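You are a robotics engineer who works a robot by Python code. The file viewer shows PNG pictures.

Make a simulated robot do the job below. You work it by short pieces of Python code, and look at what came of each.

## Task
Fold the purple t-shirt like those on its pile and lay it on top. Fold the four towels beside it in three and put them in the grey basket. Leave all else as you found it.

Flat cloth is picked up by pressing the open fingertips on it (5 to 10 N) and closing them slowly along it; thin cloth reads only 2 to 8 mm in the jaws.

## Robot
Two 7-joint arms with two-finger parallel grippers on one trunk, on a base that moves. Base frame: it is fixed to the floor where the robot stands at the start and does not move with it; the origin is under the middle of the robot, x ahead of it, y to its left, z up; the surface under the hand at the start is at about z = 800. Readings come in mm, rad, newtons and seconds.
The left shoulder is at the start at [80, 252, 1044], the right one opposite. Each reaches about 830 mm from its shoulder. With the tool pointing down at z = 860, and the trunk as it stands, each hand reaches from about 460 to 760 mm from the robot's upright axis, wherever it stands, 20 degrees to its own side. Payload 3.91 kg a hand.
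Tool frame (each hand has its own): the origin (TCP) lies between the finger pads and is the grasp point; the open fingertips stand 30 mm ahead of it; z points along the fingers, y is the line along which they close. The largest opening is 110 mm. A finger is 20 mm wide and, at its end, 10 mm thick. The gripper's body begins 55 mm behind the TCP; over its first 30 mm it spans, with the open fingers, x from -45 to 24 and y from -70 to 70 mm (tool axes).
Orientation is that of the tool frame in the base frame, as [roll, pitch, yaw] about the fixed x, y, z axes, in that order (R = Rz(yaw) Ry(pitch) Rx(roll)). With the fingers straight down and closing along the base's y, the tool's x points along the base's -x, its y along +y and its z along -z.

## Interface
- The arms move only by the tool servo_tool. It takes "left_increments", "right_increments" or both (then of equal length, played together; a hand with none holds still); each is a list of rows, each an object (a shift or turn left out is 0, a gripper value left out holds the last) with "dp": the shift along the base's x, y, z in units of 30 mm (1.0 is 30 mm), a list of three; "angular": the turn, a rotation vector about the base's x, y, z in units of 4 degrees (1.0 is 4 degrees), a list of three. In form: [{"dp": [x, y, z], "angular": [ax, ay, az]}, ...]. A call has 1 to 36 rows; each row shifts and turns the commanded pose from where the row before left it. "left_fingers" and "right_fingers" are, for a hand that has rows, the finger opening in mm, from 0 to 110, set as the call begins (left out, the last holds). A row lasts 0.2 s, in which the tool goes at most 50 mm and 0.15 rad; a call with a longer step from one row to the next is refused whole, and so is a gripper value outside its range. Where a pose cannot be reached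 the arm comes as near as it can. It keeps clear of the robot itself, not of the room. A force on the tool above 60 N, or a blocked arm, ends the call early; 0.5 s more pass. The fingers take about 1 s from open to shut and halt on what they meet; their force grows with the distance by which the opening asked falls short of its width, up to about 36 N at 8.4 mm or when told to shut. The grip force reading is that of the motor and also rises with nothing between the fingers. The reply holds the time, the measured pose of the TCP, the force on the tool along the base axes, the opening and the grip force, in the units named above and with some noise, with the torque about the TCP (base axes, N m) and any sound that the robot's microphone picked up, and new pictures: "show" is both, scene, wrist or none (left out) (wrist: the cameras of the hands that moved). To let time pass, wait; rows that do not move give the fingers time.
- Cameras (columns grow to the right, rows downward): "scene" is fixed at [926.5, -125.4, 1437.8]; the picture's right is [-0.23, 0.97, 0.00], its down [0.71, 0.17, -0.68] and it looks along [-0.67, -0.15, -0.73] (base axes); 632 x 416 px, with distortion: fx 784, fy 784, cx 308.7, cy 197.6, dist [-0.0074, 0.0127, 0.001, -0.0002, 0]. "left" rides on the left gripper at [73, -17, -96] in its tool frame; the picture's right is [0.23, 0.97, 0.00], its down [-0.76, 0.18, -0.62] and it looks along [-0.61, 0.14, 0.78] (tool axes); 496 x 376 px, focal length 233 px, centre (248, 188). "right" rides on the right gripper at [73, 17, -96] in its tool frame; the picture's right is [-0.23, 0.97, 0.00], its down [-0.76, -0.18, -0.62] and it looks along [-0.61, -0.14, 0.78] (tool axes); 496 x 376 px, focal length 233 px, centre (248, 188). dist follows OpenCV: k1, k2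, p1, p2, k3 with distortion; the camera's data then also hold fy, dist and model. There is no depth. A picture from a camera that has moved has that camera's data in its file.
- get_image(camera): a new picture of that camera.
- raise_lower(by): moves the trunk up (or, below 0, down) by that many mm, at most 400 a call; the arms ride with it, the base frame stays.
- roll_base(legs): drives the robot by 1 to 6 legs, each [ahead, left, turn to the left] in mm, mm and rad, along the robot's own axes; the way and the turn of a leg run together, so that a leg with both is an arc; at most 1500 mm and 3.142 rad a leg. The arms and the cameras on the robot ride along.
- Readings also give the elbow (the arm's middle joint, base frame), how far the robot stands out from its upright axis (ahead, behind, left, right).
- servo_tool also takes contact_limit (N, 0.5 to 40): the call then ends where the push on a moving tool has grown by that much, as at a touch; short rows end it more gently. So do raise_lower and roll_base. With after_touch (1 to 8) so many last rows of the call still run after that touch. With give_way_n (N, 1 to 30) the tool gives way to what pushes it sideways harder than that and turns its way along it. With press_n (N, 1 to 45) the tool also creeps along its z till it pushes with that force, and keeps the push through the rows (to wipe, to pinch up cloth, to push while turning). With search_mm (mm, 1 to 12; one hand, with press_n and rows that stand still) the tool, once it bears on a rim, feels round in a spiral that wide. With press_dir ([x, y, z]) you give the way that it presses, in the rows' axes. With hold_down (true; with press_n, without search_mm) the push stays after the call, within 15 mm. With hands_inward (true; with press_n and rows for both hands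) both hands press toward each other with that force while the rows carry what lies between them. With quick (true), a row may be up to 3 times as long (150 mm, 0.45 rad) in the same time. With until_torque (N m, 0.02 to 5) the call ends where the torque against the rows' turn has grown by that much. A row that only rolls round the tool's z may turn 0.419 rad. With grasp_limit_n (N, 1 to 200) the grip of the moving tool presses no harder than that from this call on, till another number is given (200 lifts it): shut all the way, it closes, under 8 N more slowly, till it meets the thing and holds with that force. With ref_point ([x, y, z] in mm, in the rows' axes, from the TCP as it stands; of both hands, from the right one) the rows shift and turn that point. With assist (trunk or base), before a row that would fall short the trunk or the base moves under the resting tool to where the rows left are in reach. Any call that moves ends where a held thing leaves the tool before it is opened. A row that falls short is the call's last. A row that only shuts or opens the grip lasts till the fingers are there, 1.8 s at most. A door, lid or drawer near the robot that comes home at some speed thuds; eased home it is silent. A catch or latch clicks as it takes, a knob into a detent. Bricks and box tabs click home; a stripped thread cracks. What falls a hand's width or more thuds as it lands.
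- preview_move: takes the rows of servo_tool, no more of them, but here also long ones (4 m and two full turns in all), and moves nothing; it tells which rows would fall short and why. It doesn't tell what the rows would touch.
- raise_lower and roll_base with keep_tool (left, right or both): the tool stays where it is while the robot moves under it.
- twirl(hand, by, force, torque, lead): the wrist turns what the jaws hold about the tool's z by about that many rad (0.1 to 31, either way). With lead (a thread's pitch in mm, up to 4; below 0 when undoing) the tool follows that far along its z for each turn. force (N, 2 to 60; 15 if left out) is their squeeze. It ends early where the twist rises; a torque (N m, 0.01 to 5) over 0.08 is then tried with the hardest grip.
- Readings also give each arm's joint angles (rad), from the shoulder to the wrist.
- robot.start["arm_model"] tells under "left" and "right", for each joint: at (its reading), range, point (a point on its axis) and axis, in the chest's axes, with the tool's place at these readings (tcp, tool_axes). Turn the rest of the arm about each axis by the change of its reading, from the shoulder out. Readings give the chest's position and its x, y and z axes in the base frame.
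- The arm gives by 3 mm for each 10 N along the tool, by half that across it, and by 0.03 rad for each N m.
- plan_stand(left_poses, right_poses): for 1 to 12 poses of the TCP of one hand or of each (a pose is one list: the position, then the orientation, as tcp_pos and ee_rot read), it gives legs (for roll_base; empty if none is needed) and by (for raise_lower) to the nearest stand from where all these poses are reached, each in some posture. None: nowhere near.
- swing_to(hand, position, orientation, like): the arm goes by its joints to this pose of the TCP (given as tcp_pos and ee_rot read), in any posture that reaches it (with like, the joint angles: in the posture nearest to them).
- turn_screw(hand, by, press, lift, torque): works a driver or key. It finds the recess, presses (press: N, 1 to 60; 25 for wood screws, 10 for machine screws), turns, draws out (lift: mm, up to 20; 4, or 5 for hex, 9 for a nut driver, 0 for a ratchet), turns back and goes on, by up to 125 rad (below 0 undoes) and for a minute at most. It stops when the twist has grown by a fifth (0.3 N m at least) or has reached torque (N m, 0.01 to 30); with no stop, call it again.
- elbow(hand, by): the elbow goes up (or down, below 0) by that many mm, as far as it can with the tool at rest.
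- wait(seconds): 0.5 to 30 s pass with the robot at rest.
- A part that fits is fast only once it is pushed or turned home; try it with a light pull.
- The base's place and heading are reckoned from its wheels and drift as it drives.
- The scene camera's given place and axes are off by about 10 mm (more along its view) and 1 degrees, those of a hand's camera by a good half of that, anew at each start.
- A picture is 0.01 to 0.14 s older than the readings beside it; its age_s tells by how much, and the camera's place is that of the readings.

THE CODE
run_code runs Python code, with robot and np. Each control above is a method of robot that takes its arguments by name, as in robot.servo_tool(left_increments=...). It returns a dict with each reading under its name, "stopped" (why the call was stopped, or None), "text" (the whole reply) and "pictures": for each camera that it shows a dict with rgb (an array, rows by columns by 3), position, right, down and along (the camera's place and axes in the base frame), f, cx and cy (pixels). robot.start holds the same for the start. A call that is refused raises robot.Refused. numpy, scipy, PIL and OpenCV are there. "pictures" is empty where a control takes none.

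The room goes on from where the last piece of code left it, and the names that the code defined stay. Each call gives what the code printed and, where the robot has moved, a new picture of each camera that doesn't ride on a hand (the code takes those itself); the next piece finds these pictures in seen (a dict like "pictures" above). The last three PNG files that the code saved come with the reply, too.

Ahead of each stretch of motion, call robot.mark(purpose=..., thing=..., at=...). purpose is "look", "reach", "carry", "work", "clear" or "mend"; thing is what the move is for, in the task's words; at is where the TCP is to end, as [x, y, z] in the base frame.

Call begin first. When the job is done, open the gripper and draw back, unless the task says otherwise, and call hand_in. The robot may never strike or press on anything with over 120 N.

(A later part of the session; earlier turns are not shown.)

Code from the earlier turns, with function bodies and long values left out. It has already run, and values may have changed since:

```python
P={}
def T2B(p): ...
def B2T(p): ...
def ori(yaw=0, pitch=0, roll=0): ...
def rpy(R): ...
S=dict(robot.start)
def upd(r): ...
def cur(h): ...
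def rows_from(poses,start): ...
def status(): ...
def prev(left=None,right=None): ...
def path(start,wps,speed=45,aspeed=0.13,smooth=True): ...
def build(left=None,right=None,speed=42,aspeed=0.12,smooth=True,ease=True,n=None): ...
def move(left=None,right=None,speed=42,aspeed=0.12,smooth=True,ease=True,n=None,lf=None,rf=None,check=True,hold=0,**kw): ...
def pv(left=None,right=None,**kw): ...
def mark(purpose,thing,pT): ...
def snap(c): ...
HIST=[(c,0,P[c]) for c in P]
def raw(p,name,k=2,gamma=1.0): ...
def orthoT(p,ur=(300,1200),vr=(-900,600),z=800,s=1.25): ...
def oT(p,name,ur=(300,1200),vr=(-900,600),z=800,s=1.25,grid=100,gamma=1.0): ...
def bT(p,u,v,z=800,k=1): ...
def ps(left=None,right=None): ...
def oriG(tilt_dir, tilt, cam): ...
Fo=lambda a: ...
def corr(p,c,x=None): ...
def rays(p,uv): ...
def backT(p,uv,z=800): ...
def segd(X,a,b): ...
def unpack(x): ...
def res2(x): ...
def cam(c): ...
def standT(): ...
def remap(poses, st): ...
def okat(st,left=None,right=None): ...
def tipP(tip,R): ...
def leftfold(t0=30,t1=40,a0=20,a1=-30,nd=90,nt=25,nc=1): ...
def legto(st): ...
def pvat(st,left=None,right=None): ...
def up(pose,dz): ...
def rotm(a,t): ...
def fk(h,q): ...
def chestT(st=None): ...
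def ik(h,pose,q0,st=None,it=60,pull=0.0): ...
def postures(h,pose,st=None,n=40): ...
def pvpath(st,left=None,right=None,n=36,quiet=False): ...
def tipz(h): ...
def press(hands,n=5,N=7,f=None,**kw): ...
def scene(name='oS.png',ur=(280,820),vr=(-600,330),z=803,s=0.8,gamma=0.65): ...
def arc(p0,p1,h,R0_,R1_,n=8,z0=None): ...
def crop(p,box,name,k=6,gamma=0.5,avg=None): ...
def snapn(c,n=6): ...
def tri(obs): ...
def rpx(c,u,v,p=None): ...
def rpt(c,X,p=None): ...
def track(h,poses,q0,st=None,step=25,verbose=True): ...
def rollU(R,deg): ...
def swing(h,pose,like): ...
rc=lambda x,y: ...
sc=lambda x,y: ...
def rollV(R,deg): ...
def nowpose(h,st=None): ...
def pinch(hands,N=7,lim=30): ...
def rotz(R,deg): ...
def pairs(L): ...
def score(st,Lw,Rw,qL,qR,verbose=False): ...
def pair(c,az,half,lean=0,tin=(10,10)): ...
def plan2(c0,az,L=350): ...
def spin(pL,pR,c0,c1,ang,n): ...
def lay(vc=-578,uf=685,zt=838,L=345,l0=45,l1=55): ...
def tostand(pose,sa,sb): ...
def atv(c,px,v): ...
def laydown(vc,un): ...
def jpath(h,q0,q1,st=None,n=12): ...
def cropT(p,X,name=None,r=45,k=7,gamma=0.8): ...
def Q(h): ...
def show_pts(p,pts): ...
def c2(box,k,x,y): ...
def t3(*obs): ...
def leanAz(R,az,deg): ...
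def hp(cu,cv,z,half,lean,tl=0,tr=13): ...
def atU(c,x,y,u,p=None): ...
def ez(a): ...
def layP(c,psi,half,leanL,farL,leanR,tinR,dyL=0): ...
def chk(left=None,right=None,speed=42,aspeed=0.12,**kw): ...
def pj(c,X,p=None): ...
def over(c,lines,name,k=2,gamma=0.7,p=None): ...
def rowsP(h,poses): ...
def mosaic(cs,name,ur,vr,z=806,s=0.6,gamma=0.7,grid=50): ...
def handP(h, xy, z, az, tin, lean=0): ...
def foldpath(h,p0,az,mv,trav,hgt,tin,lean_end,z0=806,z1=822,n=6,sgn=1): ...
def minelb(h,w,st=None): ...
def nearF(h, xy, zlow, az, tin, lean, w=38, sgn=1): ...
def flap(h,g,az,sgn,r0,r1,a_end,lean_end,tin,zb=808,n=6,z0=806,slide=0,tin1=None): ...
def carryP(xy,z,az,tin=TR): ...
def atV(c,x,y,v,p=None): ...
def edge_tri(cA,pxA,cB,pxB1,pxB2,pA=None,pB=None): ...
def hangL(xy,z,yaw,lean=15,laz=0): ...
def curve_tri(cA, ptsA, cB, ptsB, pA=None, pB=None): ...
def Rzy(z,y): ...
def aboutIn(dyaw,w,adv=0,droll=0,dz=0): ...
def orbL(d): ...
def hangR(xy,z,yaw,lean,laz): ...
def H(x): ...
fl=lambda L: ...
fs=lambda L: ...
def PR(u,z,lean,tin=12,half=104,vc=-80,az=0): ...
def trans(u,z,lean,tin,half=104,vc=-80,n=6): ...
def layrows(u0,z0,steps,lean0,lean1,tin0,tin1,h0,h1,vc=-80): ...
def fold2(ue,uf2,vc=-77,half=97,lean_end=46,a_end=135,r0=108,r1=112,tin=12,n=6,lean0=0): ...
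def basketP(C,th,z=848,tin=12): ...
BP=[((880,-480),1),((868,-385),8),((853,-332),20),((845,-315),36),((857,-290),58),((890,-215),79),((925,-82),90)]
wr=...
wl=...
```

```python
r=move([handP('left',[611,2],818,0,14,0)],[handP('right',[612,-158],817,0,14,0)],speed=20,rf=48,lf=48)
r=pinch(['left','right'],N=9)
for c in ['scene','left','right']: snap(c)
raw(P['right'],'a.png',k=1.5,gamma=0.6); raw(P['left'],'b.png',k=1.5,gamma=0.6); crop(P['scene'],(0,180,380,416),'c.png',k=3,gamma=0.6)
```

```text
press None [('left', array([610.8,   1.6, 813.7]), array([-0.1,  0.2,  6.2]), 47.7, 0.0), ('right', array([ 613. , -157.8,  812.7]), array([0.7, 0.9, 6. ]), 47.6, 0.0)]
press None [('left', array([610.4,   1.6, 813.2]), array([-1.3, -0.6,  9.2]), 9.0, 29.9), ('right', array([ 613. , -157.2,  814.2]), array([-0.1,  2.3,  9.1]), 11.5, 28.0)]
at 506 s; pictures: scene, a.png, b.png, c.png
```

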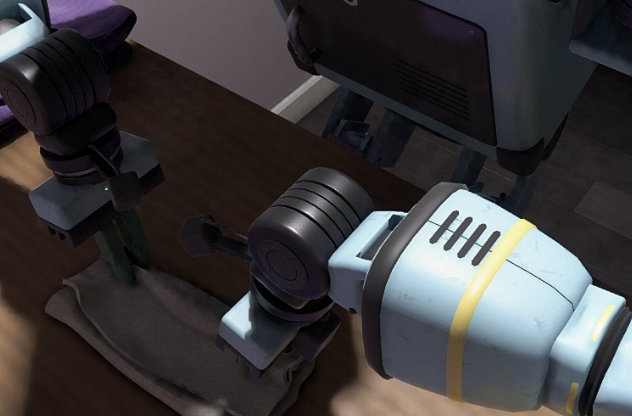

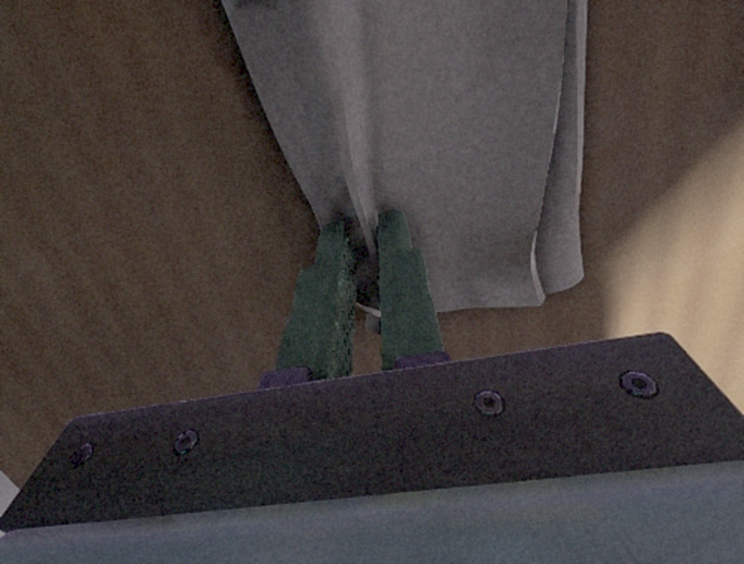

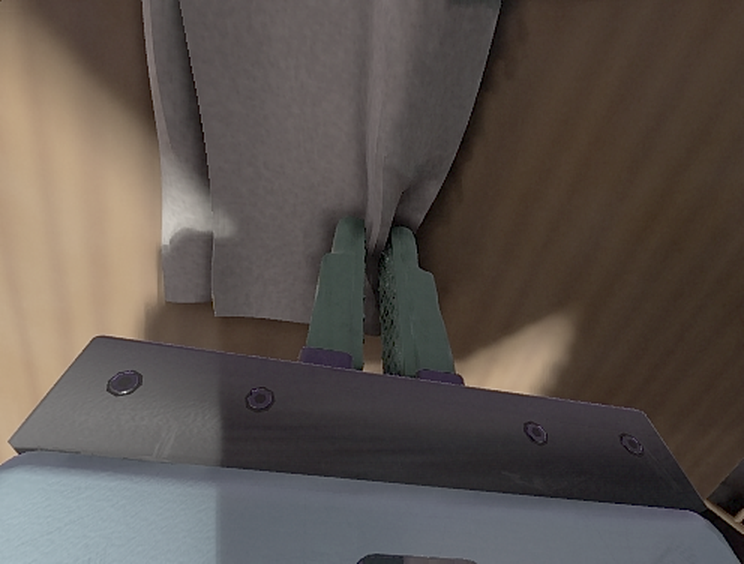

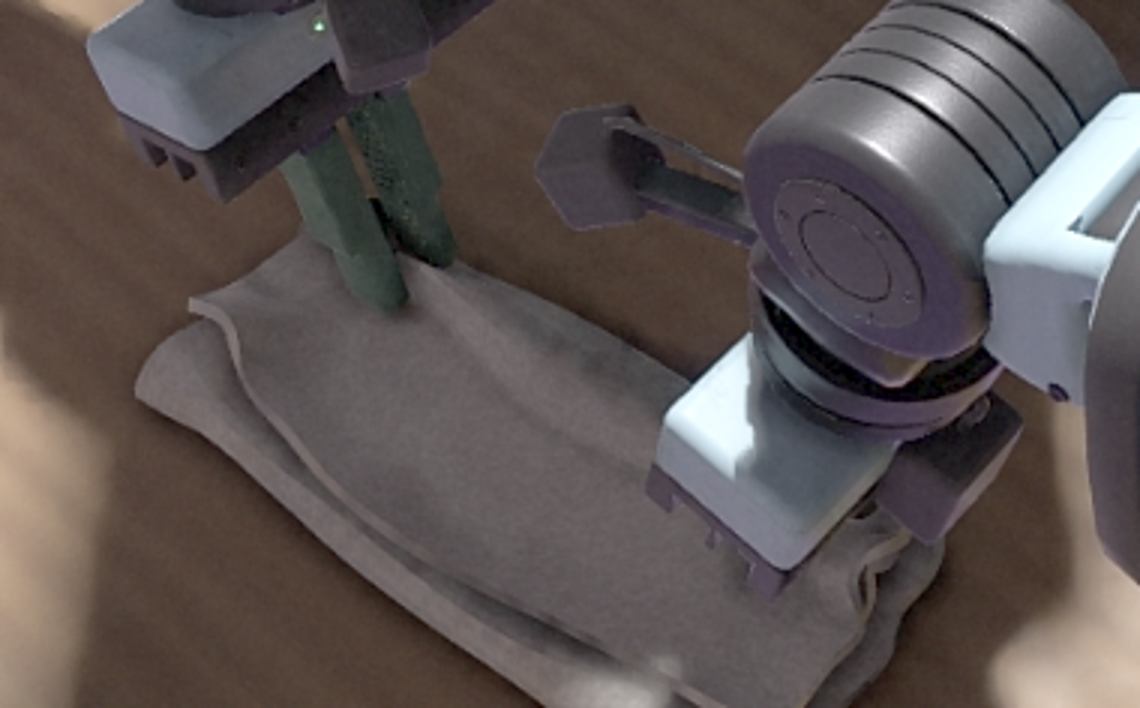

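```python
mark('carry','white towel',[900,-82,850])
r=move([handP('left',[612,2],850,0,14,4),handP('left',[625,1],915,0,14,14)],[handP('right',[613,-158],850,0,14,4),handP('right',[626,-159],915,0,14,14)],speed=30,hold=1); status()
for c in ['scene','left','right']: snap(c)
raw(P['right'],'a.png',k=1.5,gamma=0.6); raw(P['left'],'b.png',k=1.5,gamma=0.6); crop(P['scene'],(0,120,380,416),'c.png',k=3,gamma=0.6)
```

```text
t 507.5 stopped None base [188.8, -170.6, -0.405] trunk [-407.0, 108.0] out [420.0, 290.0, 510.0, 500.0]
left T [618.2   9.2 939.8] F [-0.  -1.4 -0.4] w 8.5 g 26.9 q [1.983, 0.702, -1.618, 2.375, -1.906, 1.325, 0.103] elb [ 577.  363. 1130.]
right T [ 618.6 -166.5  940. ] F [-0.7  1.6 -0.3] w 10.6 g 25.2 q [1.963, 0.686, -1.599, 2.374, -1.918, 1.351, 0.124] elb [ 583. -519. 1125.]
at 508 s; pictures: scene, a.png, b.png, c.png
```

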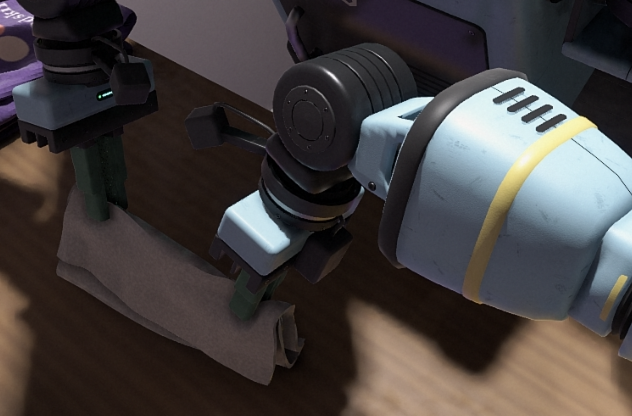

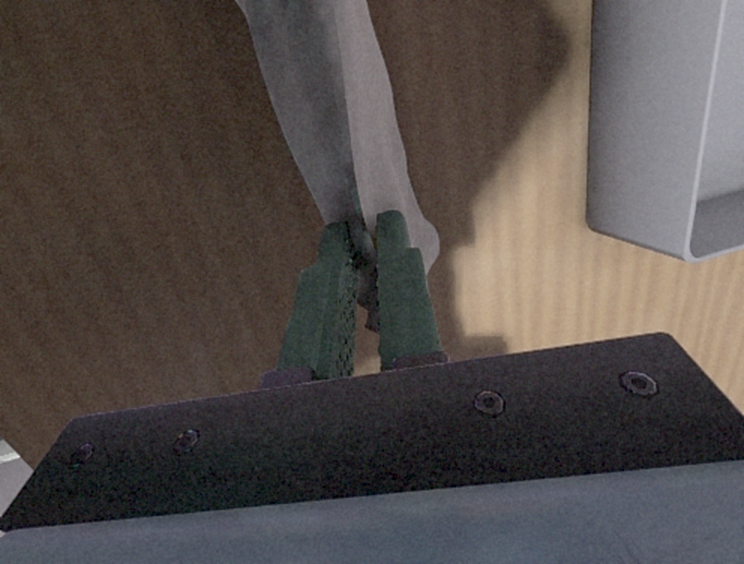

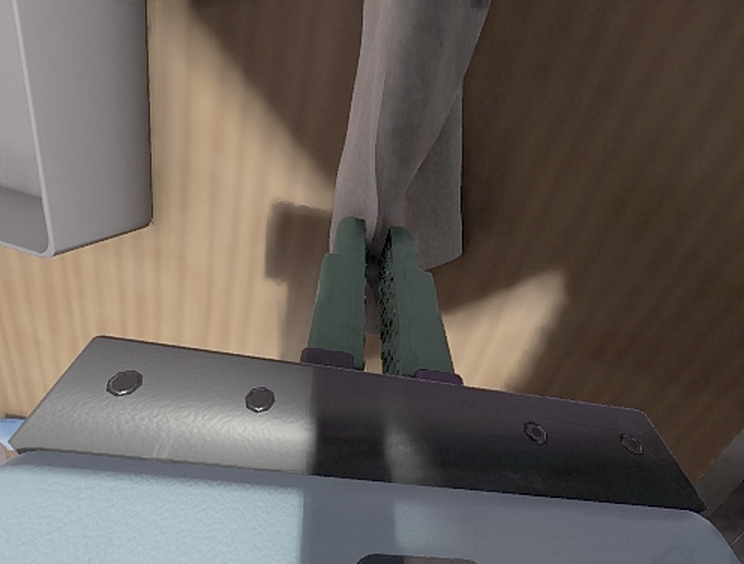

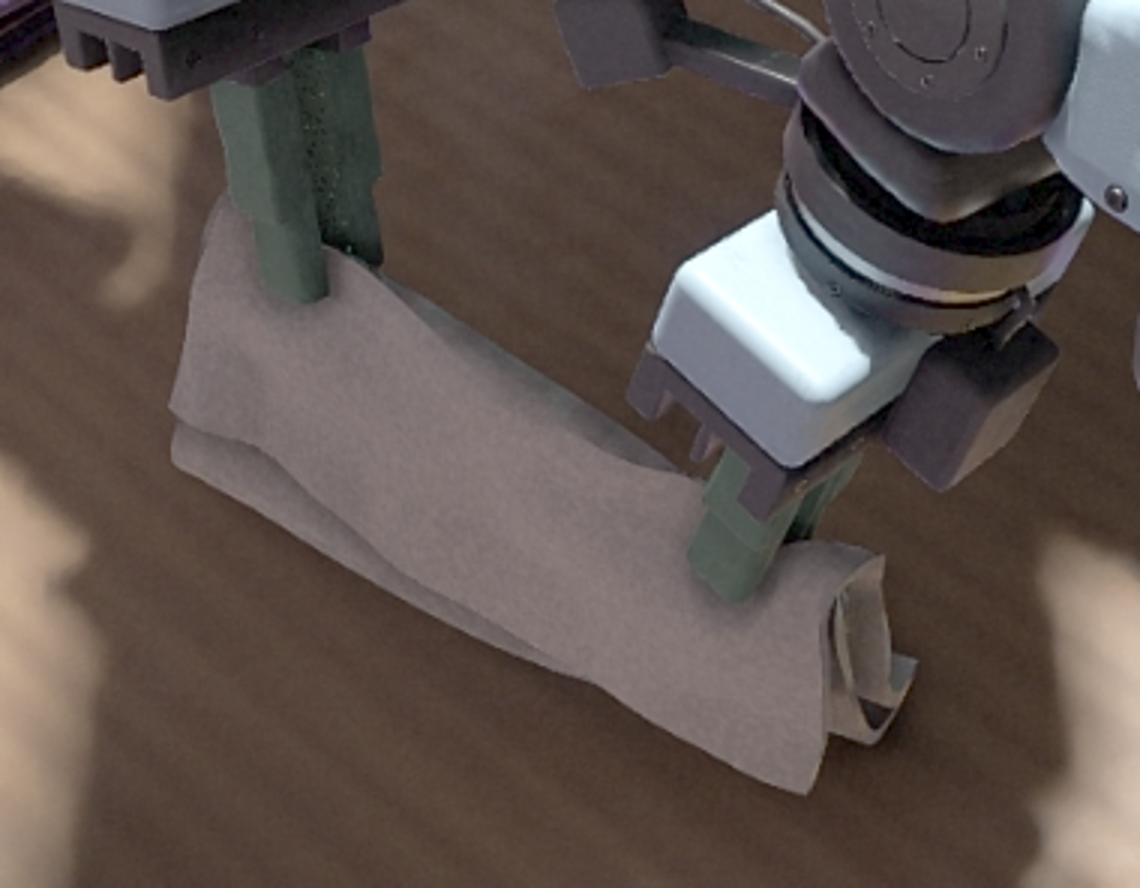

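```python
def PB(u,z,lean,tin=14,half=79.5,vc=-82): return PR(u,z,lean,tin,half,vc)
W=[PB(680,975,18,vc=-80),PB(790,995,22),PB(910,990,26),PB(985,955,28),PB(998,915,28)]
print(chk([a for a,b in W],[b for a,b in W],speed=36)[:300])
r=move([a for a,b in W],[b for a,b in W],speed=36,hold=3); status()
for c in ['left','right']: snap(c)
raw(P['right'],'a.png',k=1.5,gamma=0.6); raw(P['left'],'b.png',k=1.5,gamma=0.6)
```

```text
every row is in reach
t 511.4 stopped None base [188.8, -170.6, -0.405] trunk [-407.0, 108.0] out [770.0, 290.0, 360.0, 370.0]
left T [984.3   3.1 941.4] F [ 0.1 -3.3 -0.3] w 8.3 g 27.9 q [1.934, 0.211, -1.513, 0.869, -1.763, 1.0, -0.949] elb [ 635.  213. 1115.]
right T [ 984.3 -167.5  941.4] F [-0.7  3.5 -0.3] w 10.1 g 23.4 q [1.927, 0.227, -1.496, 0.885, -1.787, 1.016, -0.948] elb [ 636. -378. 1113.]
at 511 s; pictures: scene, a.png, b.png
```

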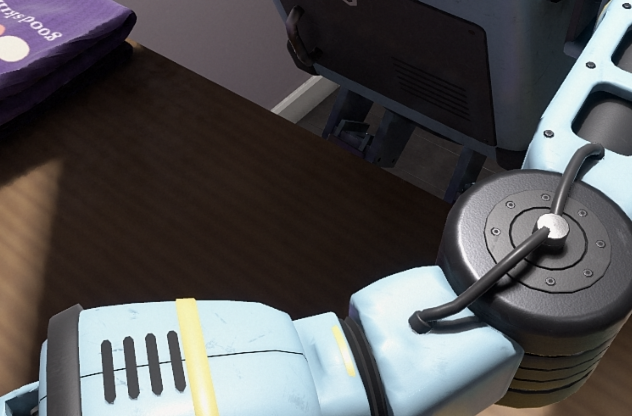

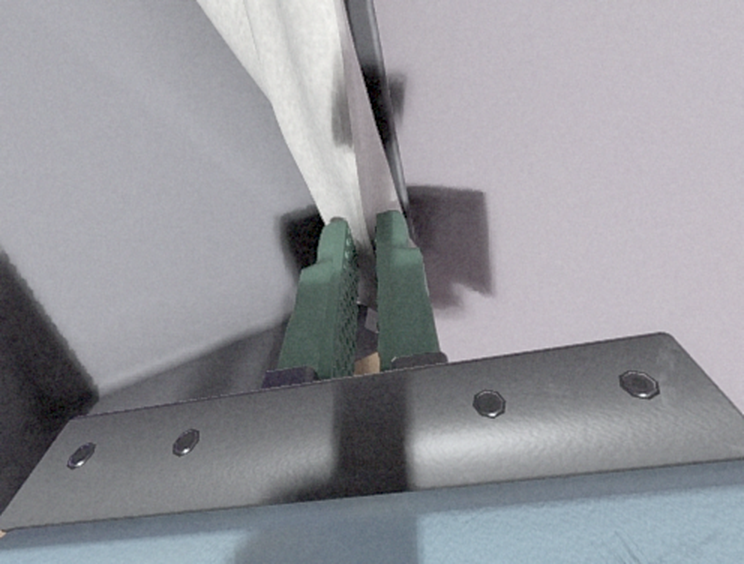

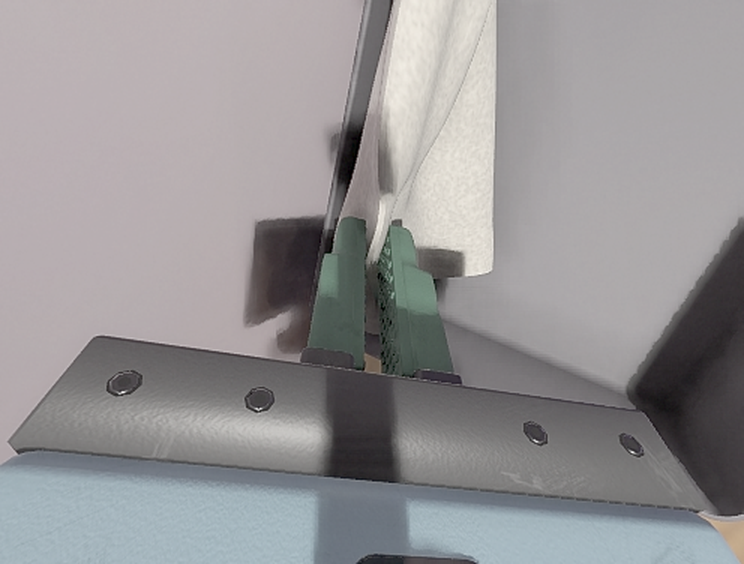

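```python
W=[PB(975,905,27,half=78.5),PB(937,880,22,half=78.5),PB(908,852,15,half=78.5),PB(897,833,9,half=78.5),PB(895,826,6,half=78.5)]
rows=dict(left_increments=rowsP('left',[a for a,b in W]),right_increments=rowsP('right',[b for a,b in W]))
print(robot.preview_move(**rows)['text'][:200])
r=upd(robot.servo_tool(**rows)); status()
for c in ['left','right']: snap(c)
raw(P['right'],'a.png',k=1.5,gamma=0.6); raw(P['left'],'b.png',k=1.5,gamma=0.6)
mosaic([cam('left'),cam('right')],'c.png',(790,1060),(-260,100),z=818,s=0.6)
```

```text
every row is in reach
t 513.2 stopped None base [188.8, -170.6, -0.405] trunk [-407.0, 108.0] out [700.0, 290.0, 380.0, 390.0]
left T [892.7   3.9 856.4] F [ 0.5 -2.8  2.3] w 7.8 g 28.6 q [1.824, 0.276, -1.531, 1.012, -1.616, 1.204, -0.881] elb [ 626.  233. 1079.]
right T [ 893.6 -167.6  856. ] F [0.2 3.7 2.7] w 9.0 g 28.2 q [1.812, 0.288, -1.506, 1.016, -1.628, 1.215, -0.871] elb [ 628. -398. 1076.]
at 513 s; pictures: scene, a.png, b.png, c.png
```

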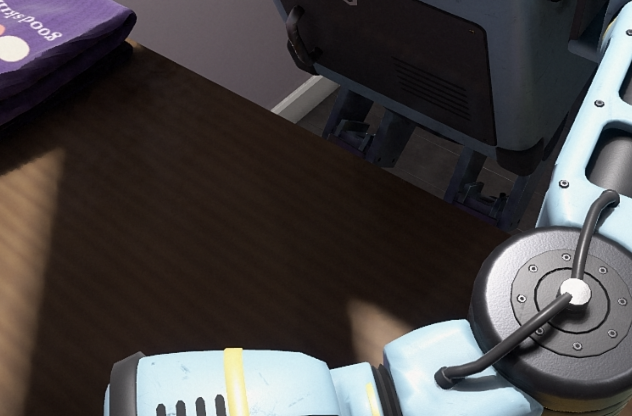

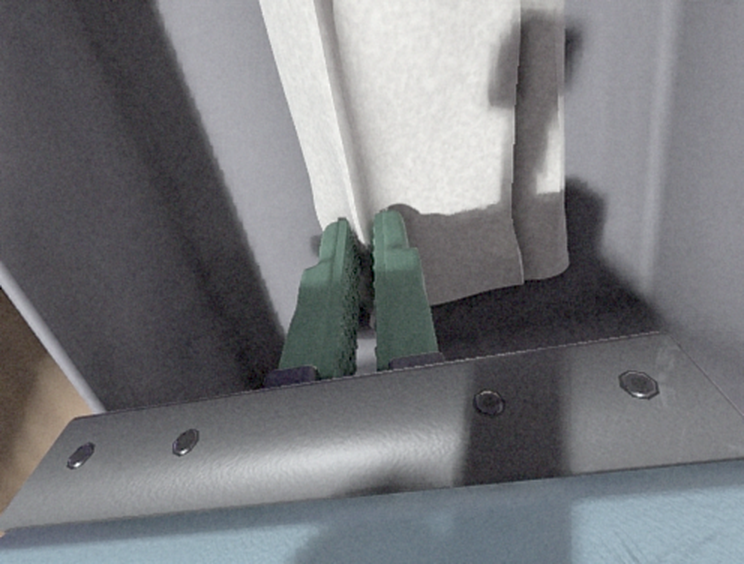

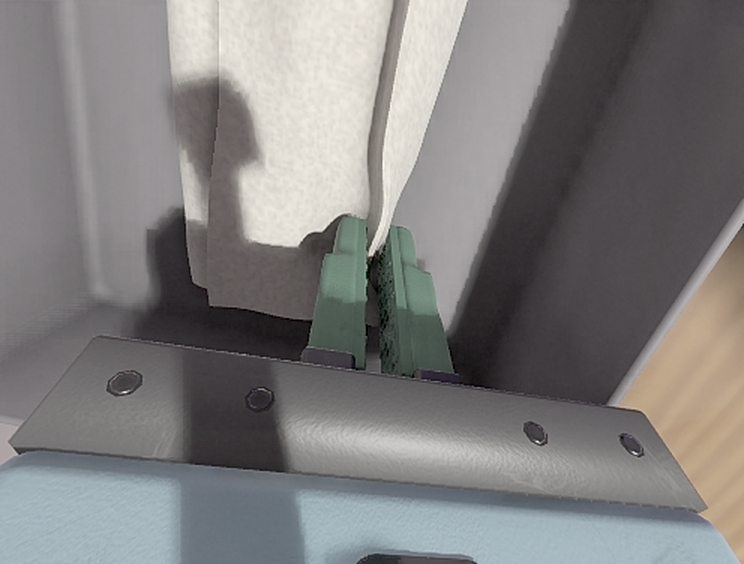

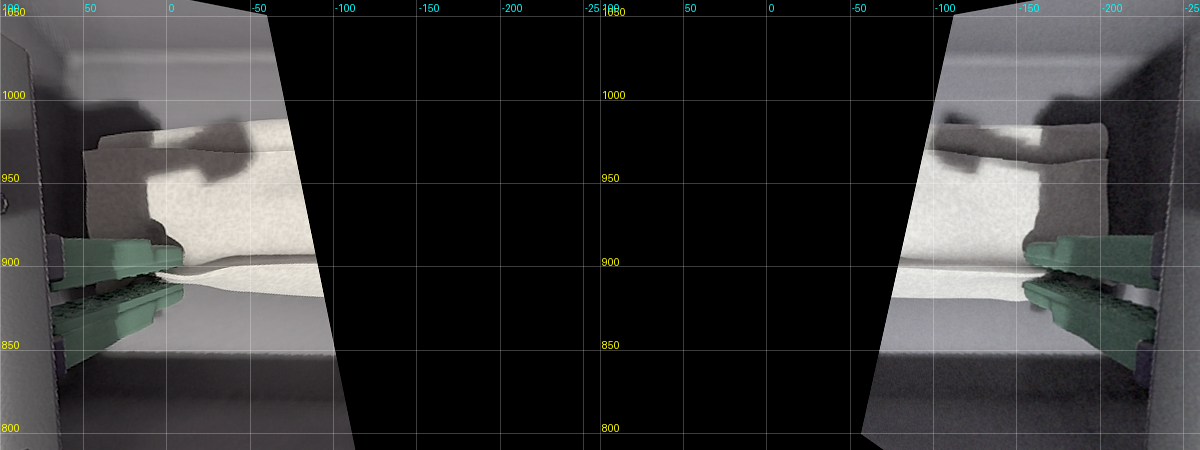

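```python
mark('clear','white towel',[895,-82,855])
r=press(['left','right'],n=5,N=3.5,f=50)
for c in ['left','right']: snap(c)
raw(P['right'],'a.png',k=1.5,gamma=0.6); raw(P['left'],'b.png',k=1.5,gamma=0.6)
mosaic([cam('left'),cam('right')],'c.png',(790,1060),(-260,100),z=820,s=0.6)
```

```text
press None [('left', array([895.5,  -2. , 823.6]), array([-0.1,  0.3,  1.5]), 50.5, 0.0), ('right', array([ 895.4, -161.8,  820.4]), array([-0.4,  0.1,  1.3]), 49.8, 0.0)]
at 515 s; pictures: scene, a.png, b.png, c.png
```

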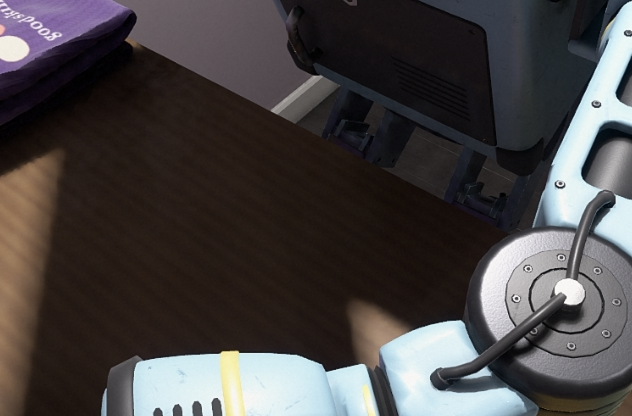

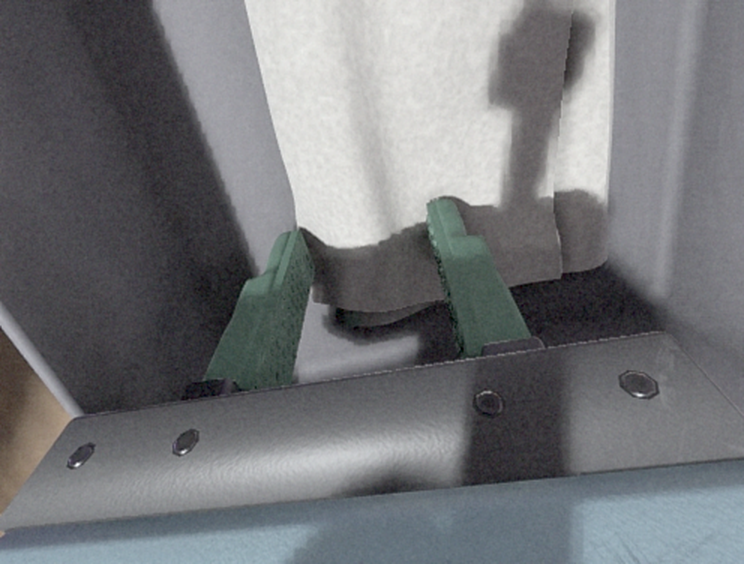

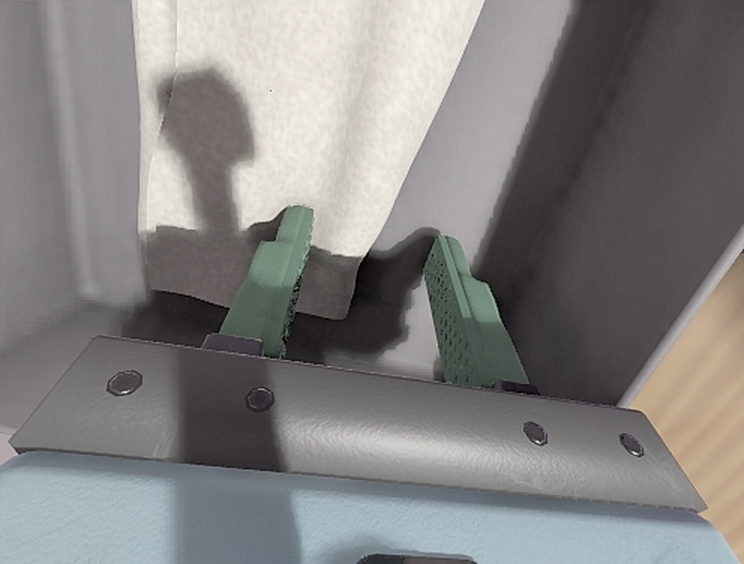

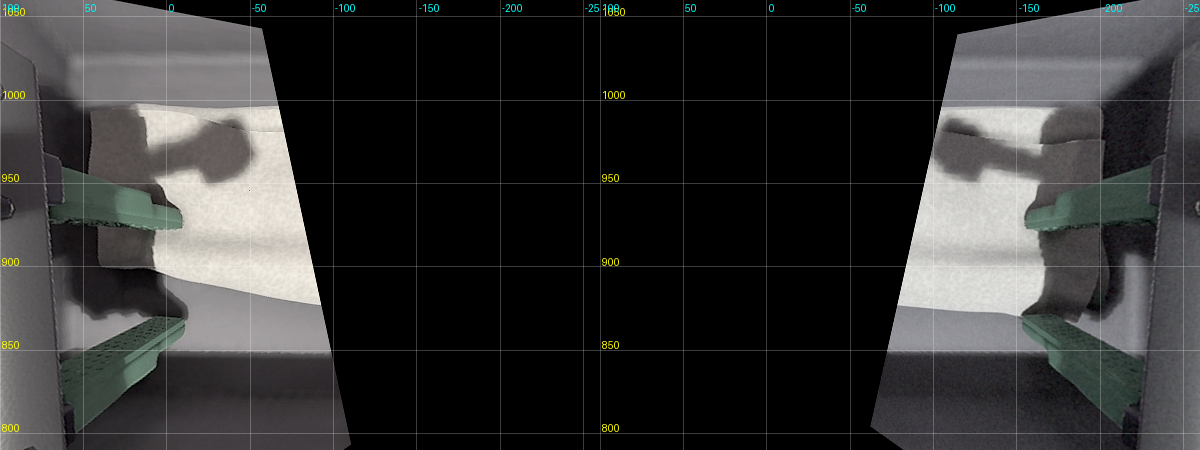

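```python
r=move([handP('left',[897,8],862,0,14,6),handP('left',[900,40],900,0,24,8)],[handP('right',[897,-163],862,0,14,6),handP('right',[900,-165],900,0,14,8)],speed=30,hold=2); status()
for c in ['left','right']: snap(c)
raw(P['right'],'a.png',k=1.5,gamma=0.8); crop(snapn('left',5),(60,0,360,260),'b.png',k=3.5,gamma=1.2)
mosaic([cam('left'),cam('right')],'c.png',(790,1060),(-260,100),z=820,s=0.6,gamma=1.0)
```

```text
t 516.8 stopped None base [188.9, -170.6, -0.405] trunk [-407.0, 108.0] out [700.0, 290.0, 450.0, 400.0]
left T [895.8  52.4 926.3] F [0.  0.  0.1] w 50.5 g 0.1 q [1.857, 0.466, -1.401, 1.145, -1.482, 1.232, -0.984] elb [ 611.  295. 1097.]
right T [ 895.7 -171.8  928.7] F [-0.7  0.1 -0.1] w 49.8 g 0.1 q [1.92, 0.328, -1.477, 1.107, -1.611, 1.312, -0.824] elb [ 630. -412. 1112.]
at 517 s; pictures: scene, a.png, b.png, c.png
```

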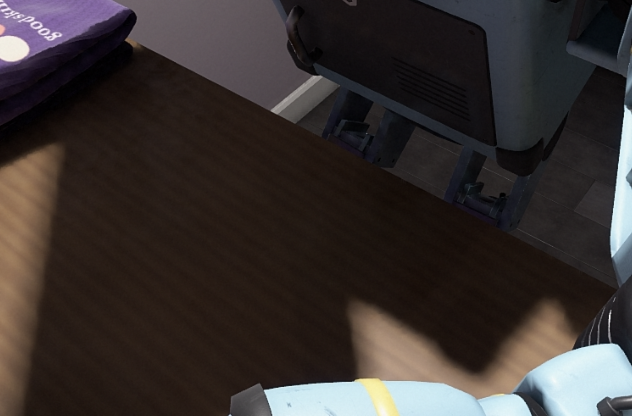

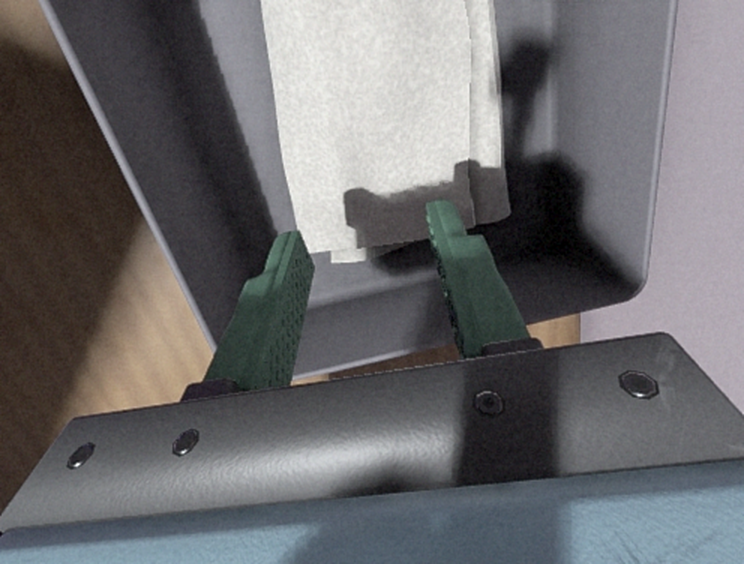

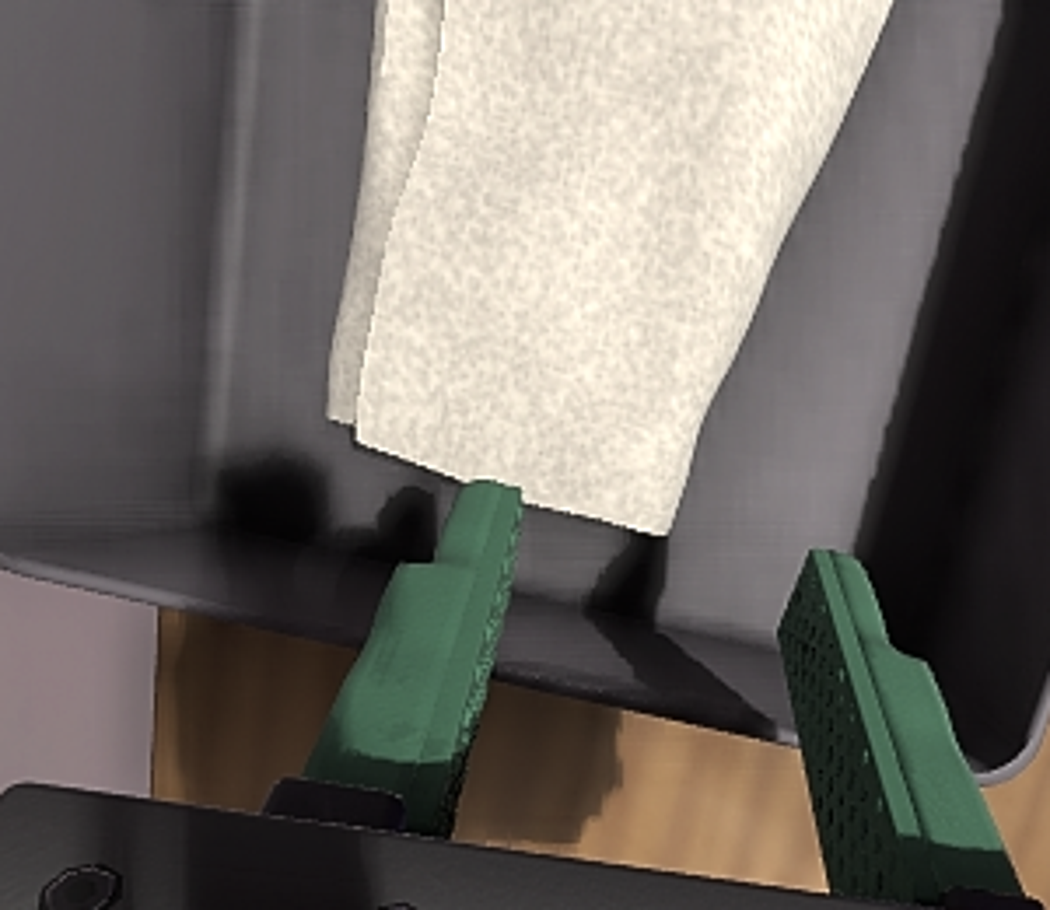

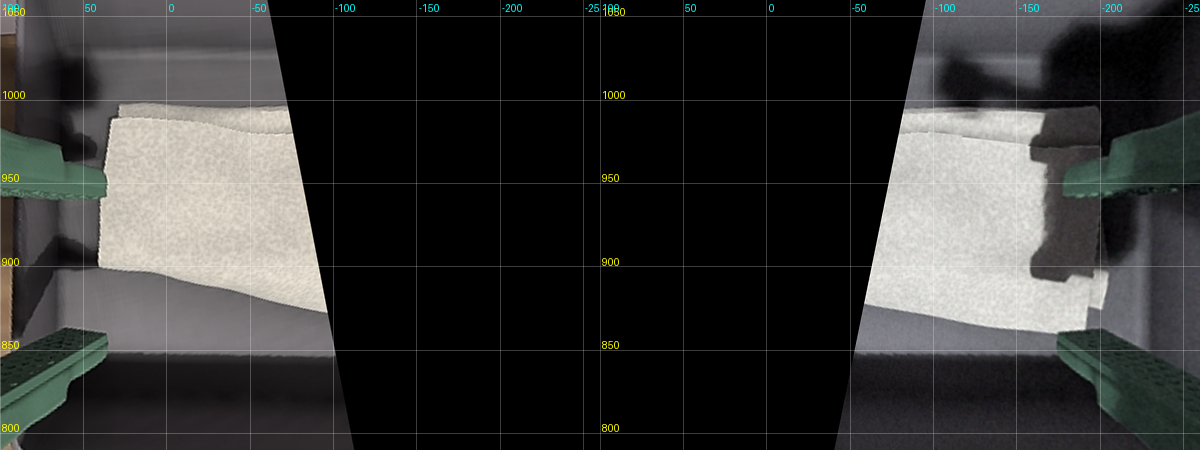

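```python
mark('mend','white towel',[953,3,848])
r=move(left=[handP('left',[940,15],870,0,17,6),handP('left',[952,2],845,0,14,4),handP('left',[953,1],823,0,14,3)],speed=30,lf=44)
r=pinch(['left'],N=9)
r=move(left=[handP('left',[948,-1],850,0,14,0),handP('left',[935,-6],878,0,14,-2)],speed=20,hold=2); status()
for c in ['left','right']: snap(c)
raw(P['right'],'a.png',k=1.5,gamma=0.8); raw(P['left'],'b.png',k=1.5,gamma=1.0)
```

```text
left hand would fall short: row 4, 5 (row 4: the arm is stretched; short by 14.0 mm and 0.017 rad; the last pose is in reach with the trunk moved by -50.0 mm; with assist the robot looks for a place from which the rows are in reach)
Traceback (most recent call last):
  File "code238", line 2, in <module>
    r=move(left=[handP('left',[940,15],870,0,17,6),handP('left',[952,2],845,0,14,4),handP('left',[953,1],823,0,14,3)],speed=30,lf=44)
  File "code5", line 42, in move
    if check!='warn': raise RuntimeError('not in reach')
                      ^^^^^^^^^^^^^^^^^^^^^^^^^^^^^^^^^^
RuntimeError: not in reach
at 517 s; pictures: scene
```

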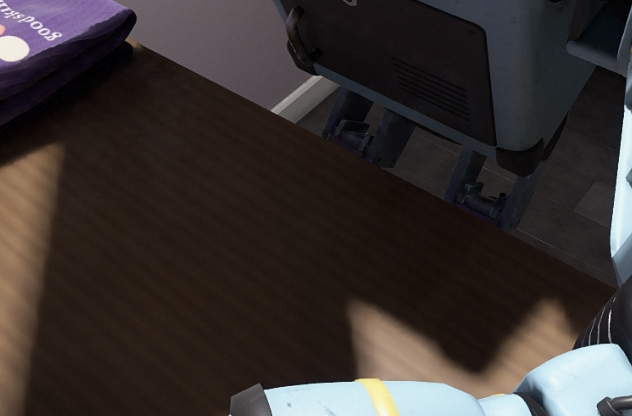

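```python
r=upd(robot.raise_lower(by=-50,keep_tool='right')); status()
w=[handP('left',[935,12],850,0,17,5),handP('left',[952,1],838,0,14,3),handP('left',[953,1],823,0,14,2)]
t=chk(left=w,speed=30); print(t[:250])
if 'every' in t:
    r=move(left=w,speed=26,lf=44)
    r=pinch(['left'],N=9)
    snap('left'); raw(P['left'],'a.png',k=1.5,gamma=1.0)
```

```text
t 518.3 stopped None base [188.9, -170.6, -0.405] trunk [-357.0, 158.0] out [700.0, 300.0, 460.0, 420.0]
left T [895.8  52.6 877.6] F [0.1 0.3 0.1] w 50.5 g 0.0 q [1.838, 0.475, -1.232, 1.21, -1.613, 1.321, -0.944] elb [ 615.  299. 1023.]
right T [ 895.9 -172.2  929.1] F [-0.6  0.1 -0.2] w 49.8 g 0.0 q [2.059, 0.356, -1.435, 1.178, -1.588, 1.4, -0.773] elb [ 640. -421. 1084.]
every row is in reach
press None [('left', array([9.519e+02, 3.000e-01, 8.224e+02]), array([1.3, 0. , 8. ]), 43.7, 0.2)]
press None [('left', array([9.517e+02, 1.000e-01, 8.225e+02]), array([-0.5,  0.1, 10.2]), 11.9, 26.8)]
at 523 s; pictures: scene, a.png
```

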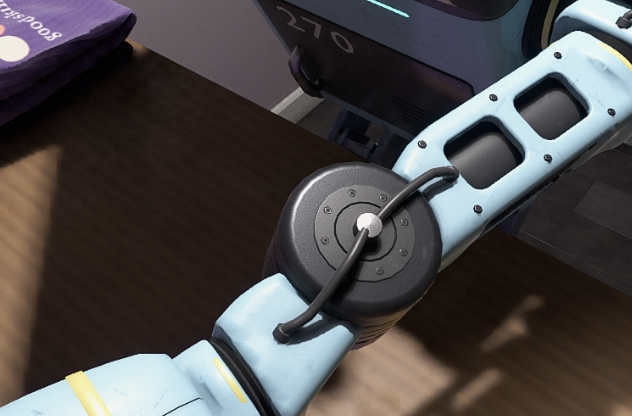

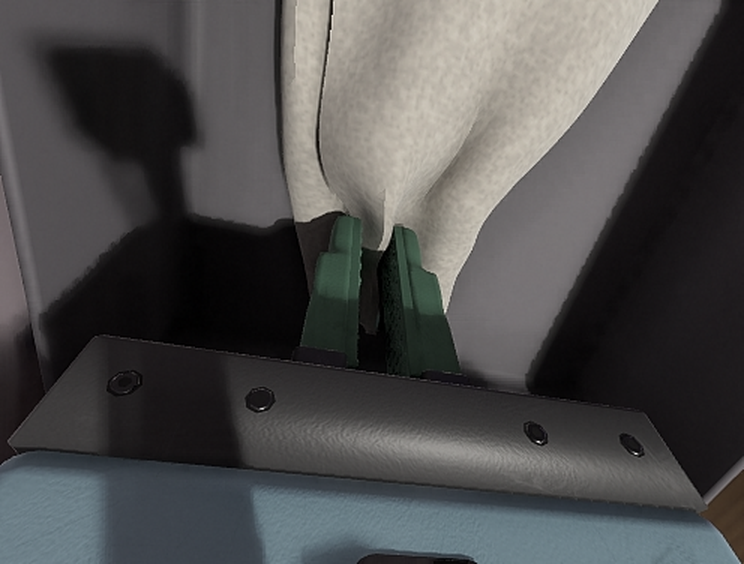

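```python
r=move(left=[handP('left',[948,-2],850,0,14,2),handP('left',[935,-8],880,0,14,2)],speed=20,hold=2); status()
for c in ['left','right']: snap(c)
raw(P['right'],'a.png',k=1.5,gamma=0.8); raw(P['left'],'b.png',k=2,gamma=0.8)
```

```text
t 524.8 stopped None base [188.8, -170.6, -0.405] trunk [-356.0, 159.0] out [740.0, 300.0, 330.0, 420.0]
left T [9.335e+02 6.000e-01 9.032e+02] F [ 0.   0.2 -0.4] w 11.1 g 23.6 q [1.986, 0.093, -1.225, 0.658, -1.712, 1.529, -1.042] elb [ 647.  175. 1064.]
right T [ 895.8 -172.3  928.3] F [-0.7  0.   0. ] w 49.8 g 0.1 q [2.061, 0.356, -1.435, 1.178, -1.588, 1.4, -0.773] elb [ 640. -421. 1083.]
at 525 s; pictures: scene, a.png, b.png
```

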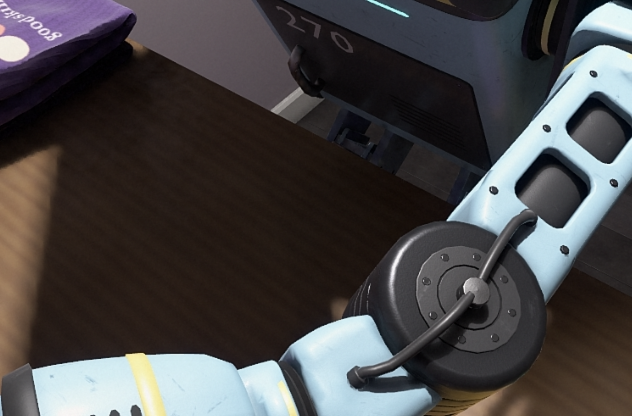

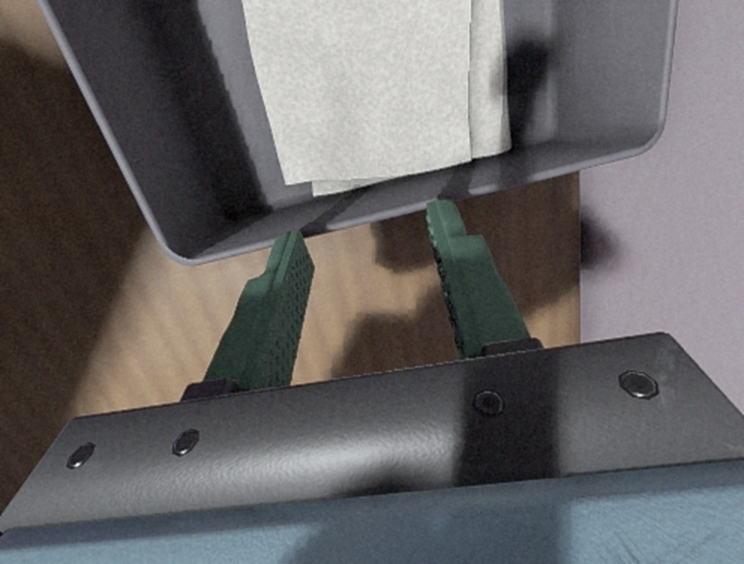

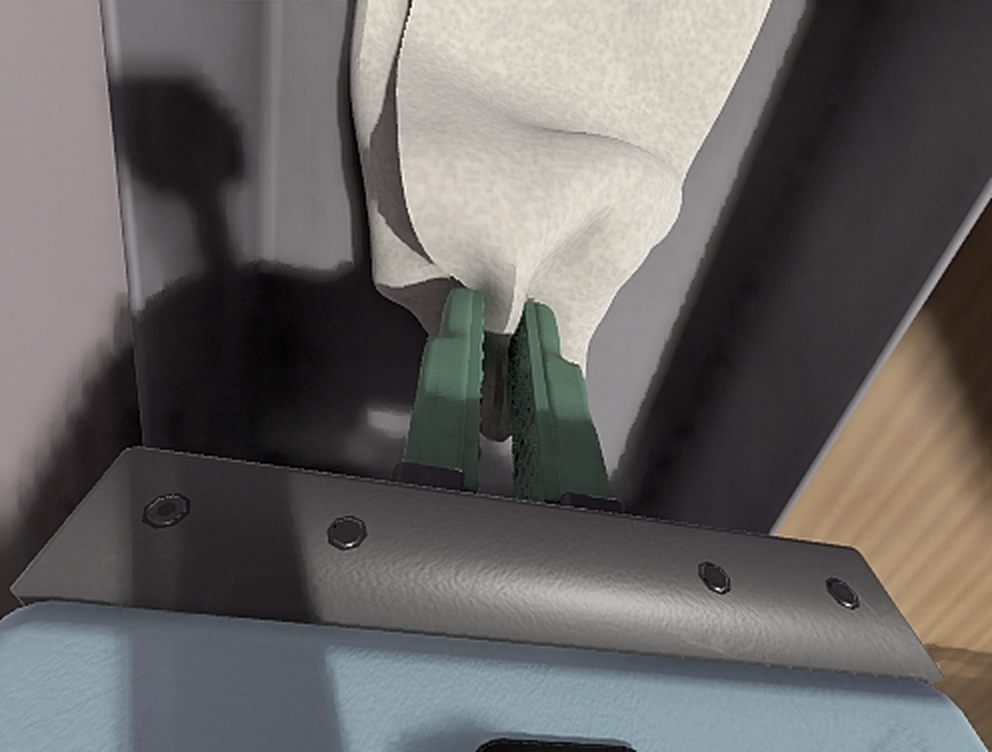

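```python
old=[h for h in HIST if h[0]=='right'][-2]; oldl=[h for h in HIST if h[0]=='left'][-2]
print(old[1],B2T(old[2]['position']),B2T(old[2]['along']),B2T(P['right']['position']),B2T(P['right']['along']))
mosaic([corr(old[2],'right'),cam('right'),corr(oldl[2],'left'),cam('left')],'c.png',(770,1080),(-280,180),z=880,s=1.2,gamma=0.7)
print(S['text'] if 'text' in S else S.keys())
```

```text
516.8 [ 896.88967363 -125.14564849 1040.8       ] [-0.0116805 -0.4054888 -0.9141   ] [ 897.06112945 -125.2891856  1040.4       ] [-0.0117682  -0.40629024 -0.9137    ]
time_s: 524.8
left_tcp_pos: [856.3, -371.7, 903.2]
left_ee_rot: [-3.109, -0.243, -1.985]
left_contact_force: [0.1, 0.2, -0.4]
left_mean force: [0.18, 0.19, -0.16]
left_wrist_torque: [0.0, 0.01, -0.01]
left_width: 11.1
left_grasp_force: 23.6
left_joint angles: [1.986, 0.093, -1.225, 0.658, -1.712, 1.529, -1.042]
left_elbow: [662.9, -97.9, 1063.9]
right_tcp_pos: [752.8, -515.2, 928.3]
right_ee_rot: [2.997, -0.235, 1.197]
right_contact_force: [-0.6, 0.3, 0.0]
right_mean force: [-0.59, 0.35, 0.03]
right_wrist_torque: [-0.04, -0.08, -0.04]
right_width: 49.8
right_grasp_force: 0.1
right_joint angles: [2.061, 0.356, -1.435, 1.178, -1.588, 1.4, -0.773]
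right_elbow: [419.0, -641.1, 1082.9]
left joints allow a turn about the tool's z of: [1.92, -4.014]
trunk travel left (down, up): [-356.0, 159.0]
robot x, y, heading: [188.8, -170.6, -0.405]
stands out: [740.0, 300.0, 330.0, 420.0]
chest position: [241.1, -194.1, 1102.1]
chest axes: [[0.793, -0.3406, -0.505], [0.3947, 0.9188, 0.0], [0.464, -0.1993, 0.8631]]
at 525 s; pictures: c.png
```

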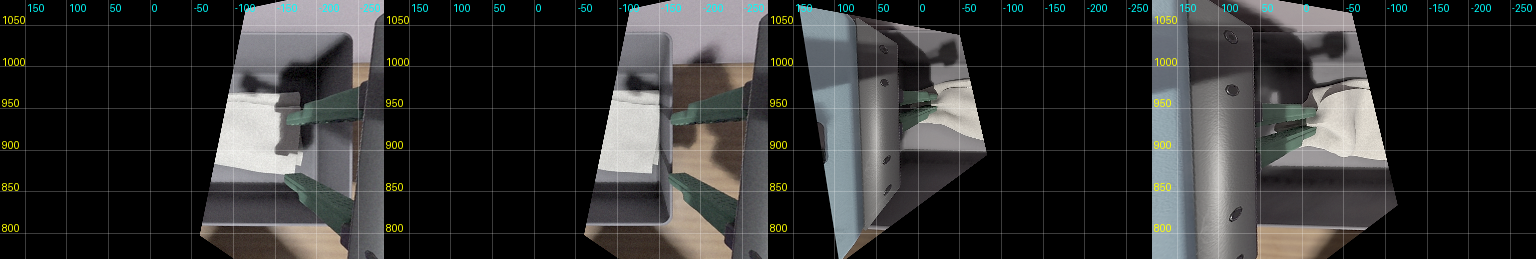

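```python
r=move(left=[handP('left',[922,-4],866,0,14,2),handP('left',[938,2],842,0,14,2),handP('left',[953,6],825,0,14,2)],speed=22,hold=1); status()
snap('left'); raw(P['left'],'a.png',k=2,gamma=0.8)
```

```text
t 526.3 stopped None base [188.8, -170.5, -0.405] trunk [-356.0, 159.0] out [760.0, 300.0, 310.0, 420.0]
left T [951.   11.9 857.7] F [-1.3 -0.5  5.8] w 10.9 g 23.1 q [1.984, -0.08, -1.229, 0.222, -1.709, 1.435, -1.311] elb [ 644.  117. 1064.]
right T [ 895.4 -172.   928.5] F [-0.6  0.1 -0.1] w 49.8 g 0.0 q [2.061, 0.356, -1.435, 1.178, -1.588, 1.4, -0.773] elb [ 639. -420. 1083.]
at 526 s; pictures: scene, a.png
```

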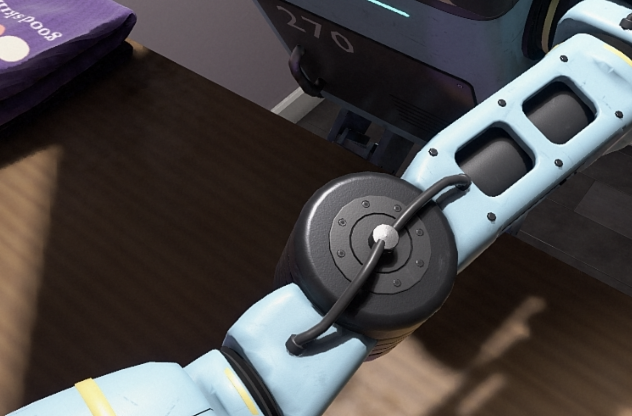

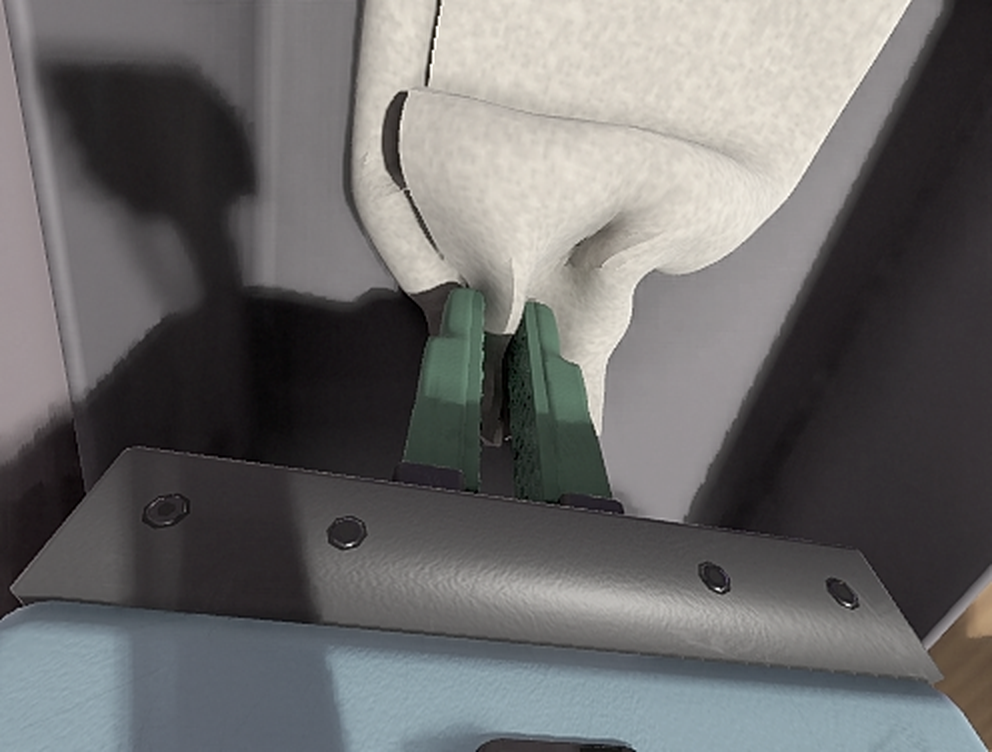

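```python
Ls=[h for h in HIST if h[0]=='left'][-5:]; print([h[1] for h in Ls])
mosaic([corr(h[2],'left') for h in Ls],'c.png',(790,1060),(-110,160),z=812,s=0.9,gamma=0.4)
snap('right'); raw(P['right'],'a.png',k=1.5,gamma=0.7)
```

```text
[515.1, 516.8, 523.2, 524.8, 526.3]
at 526 s; pictures: c.png, a.png
```

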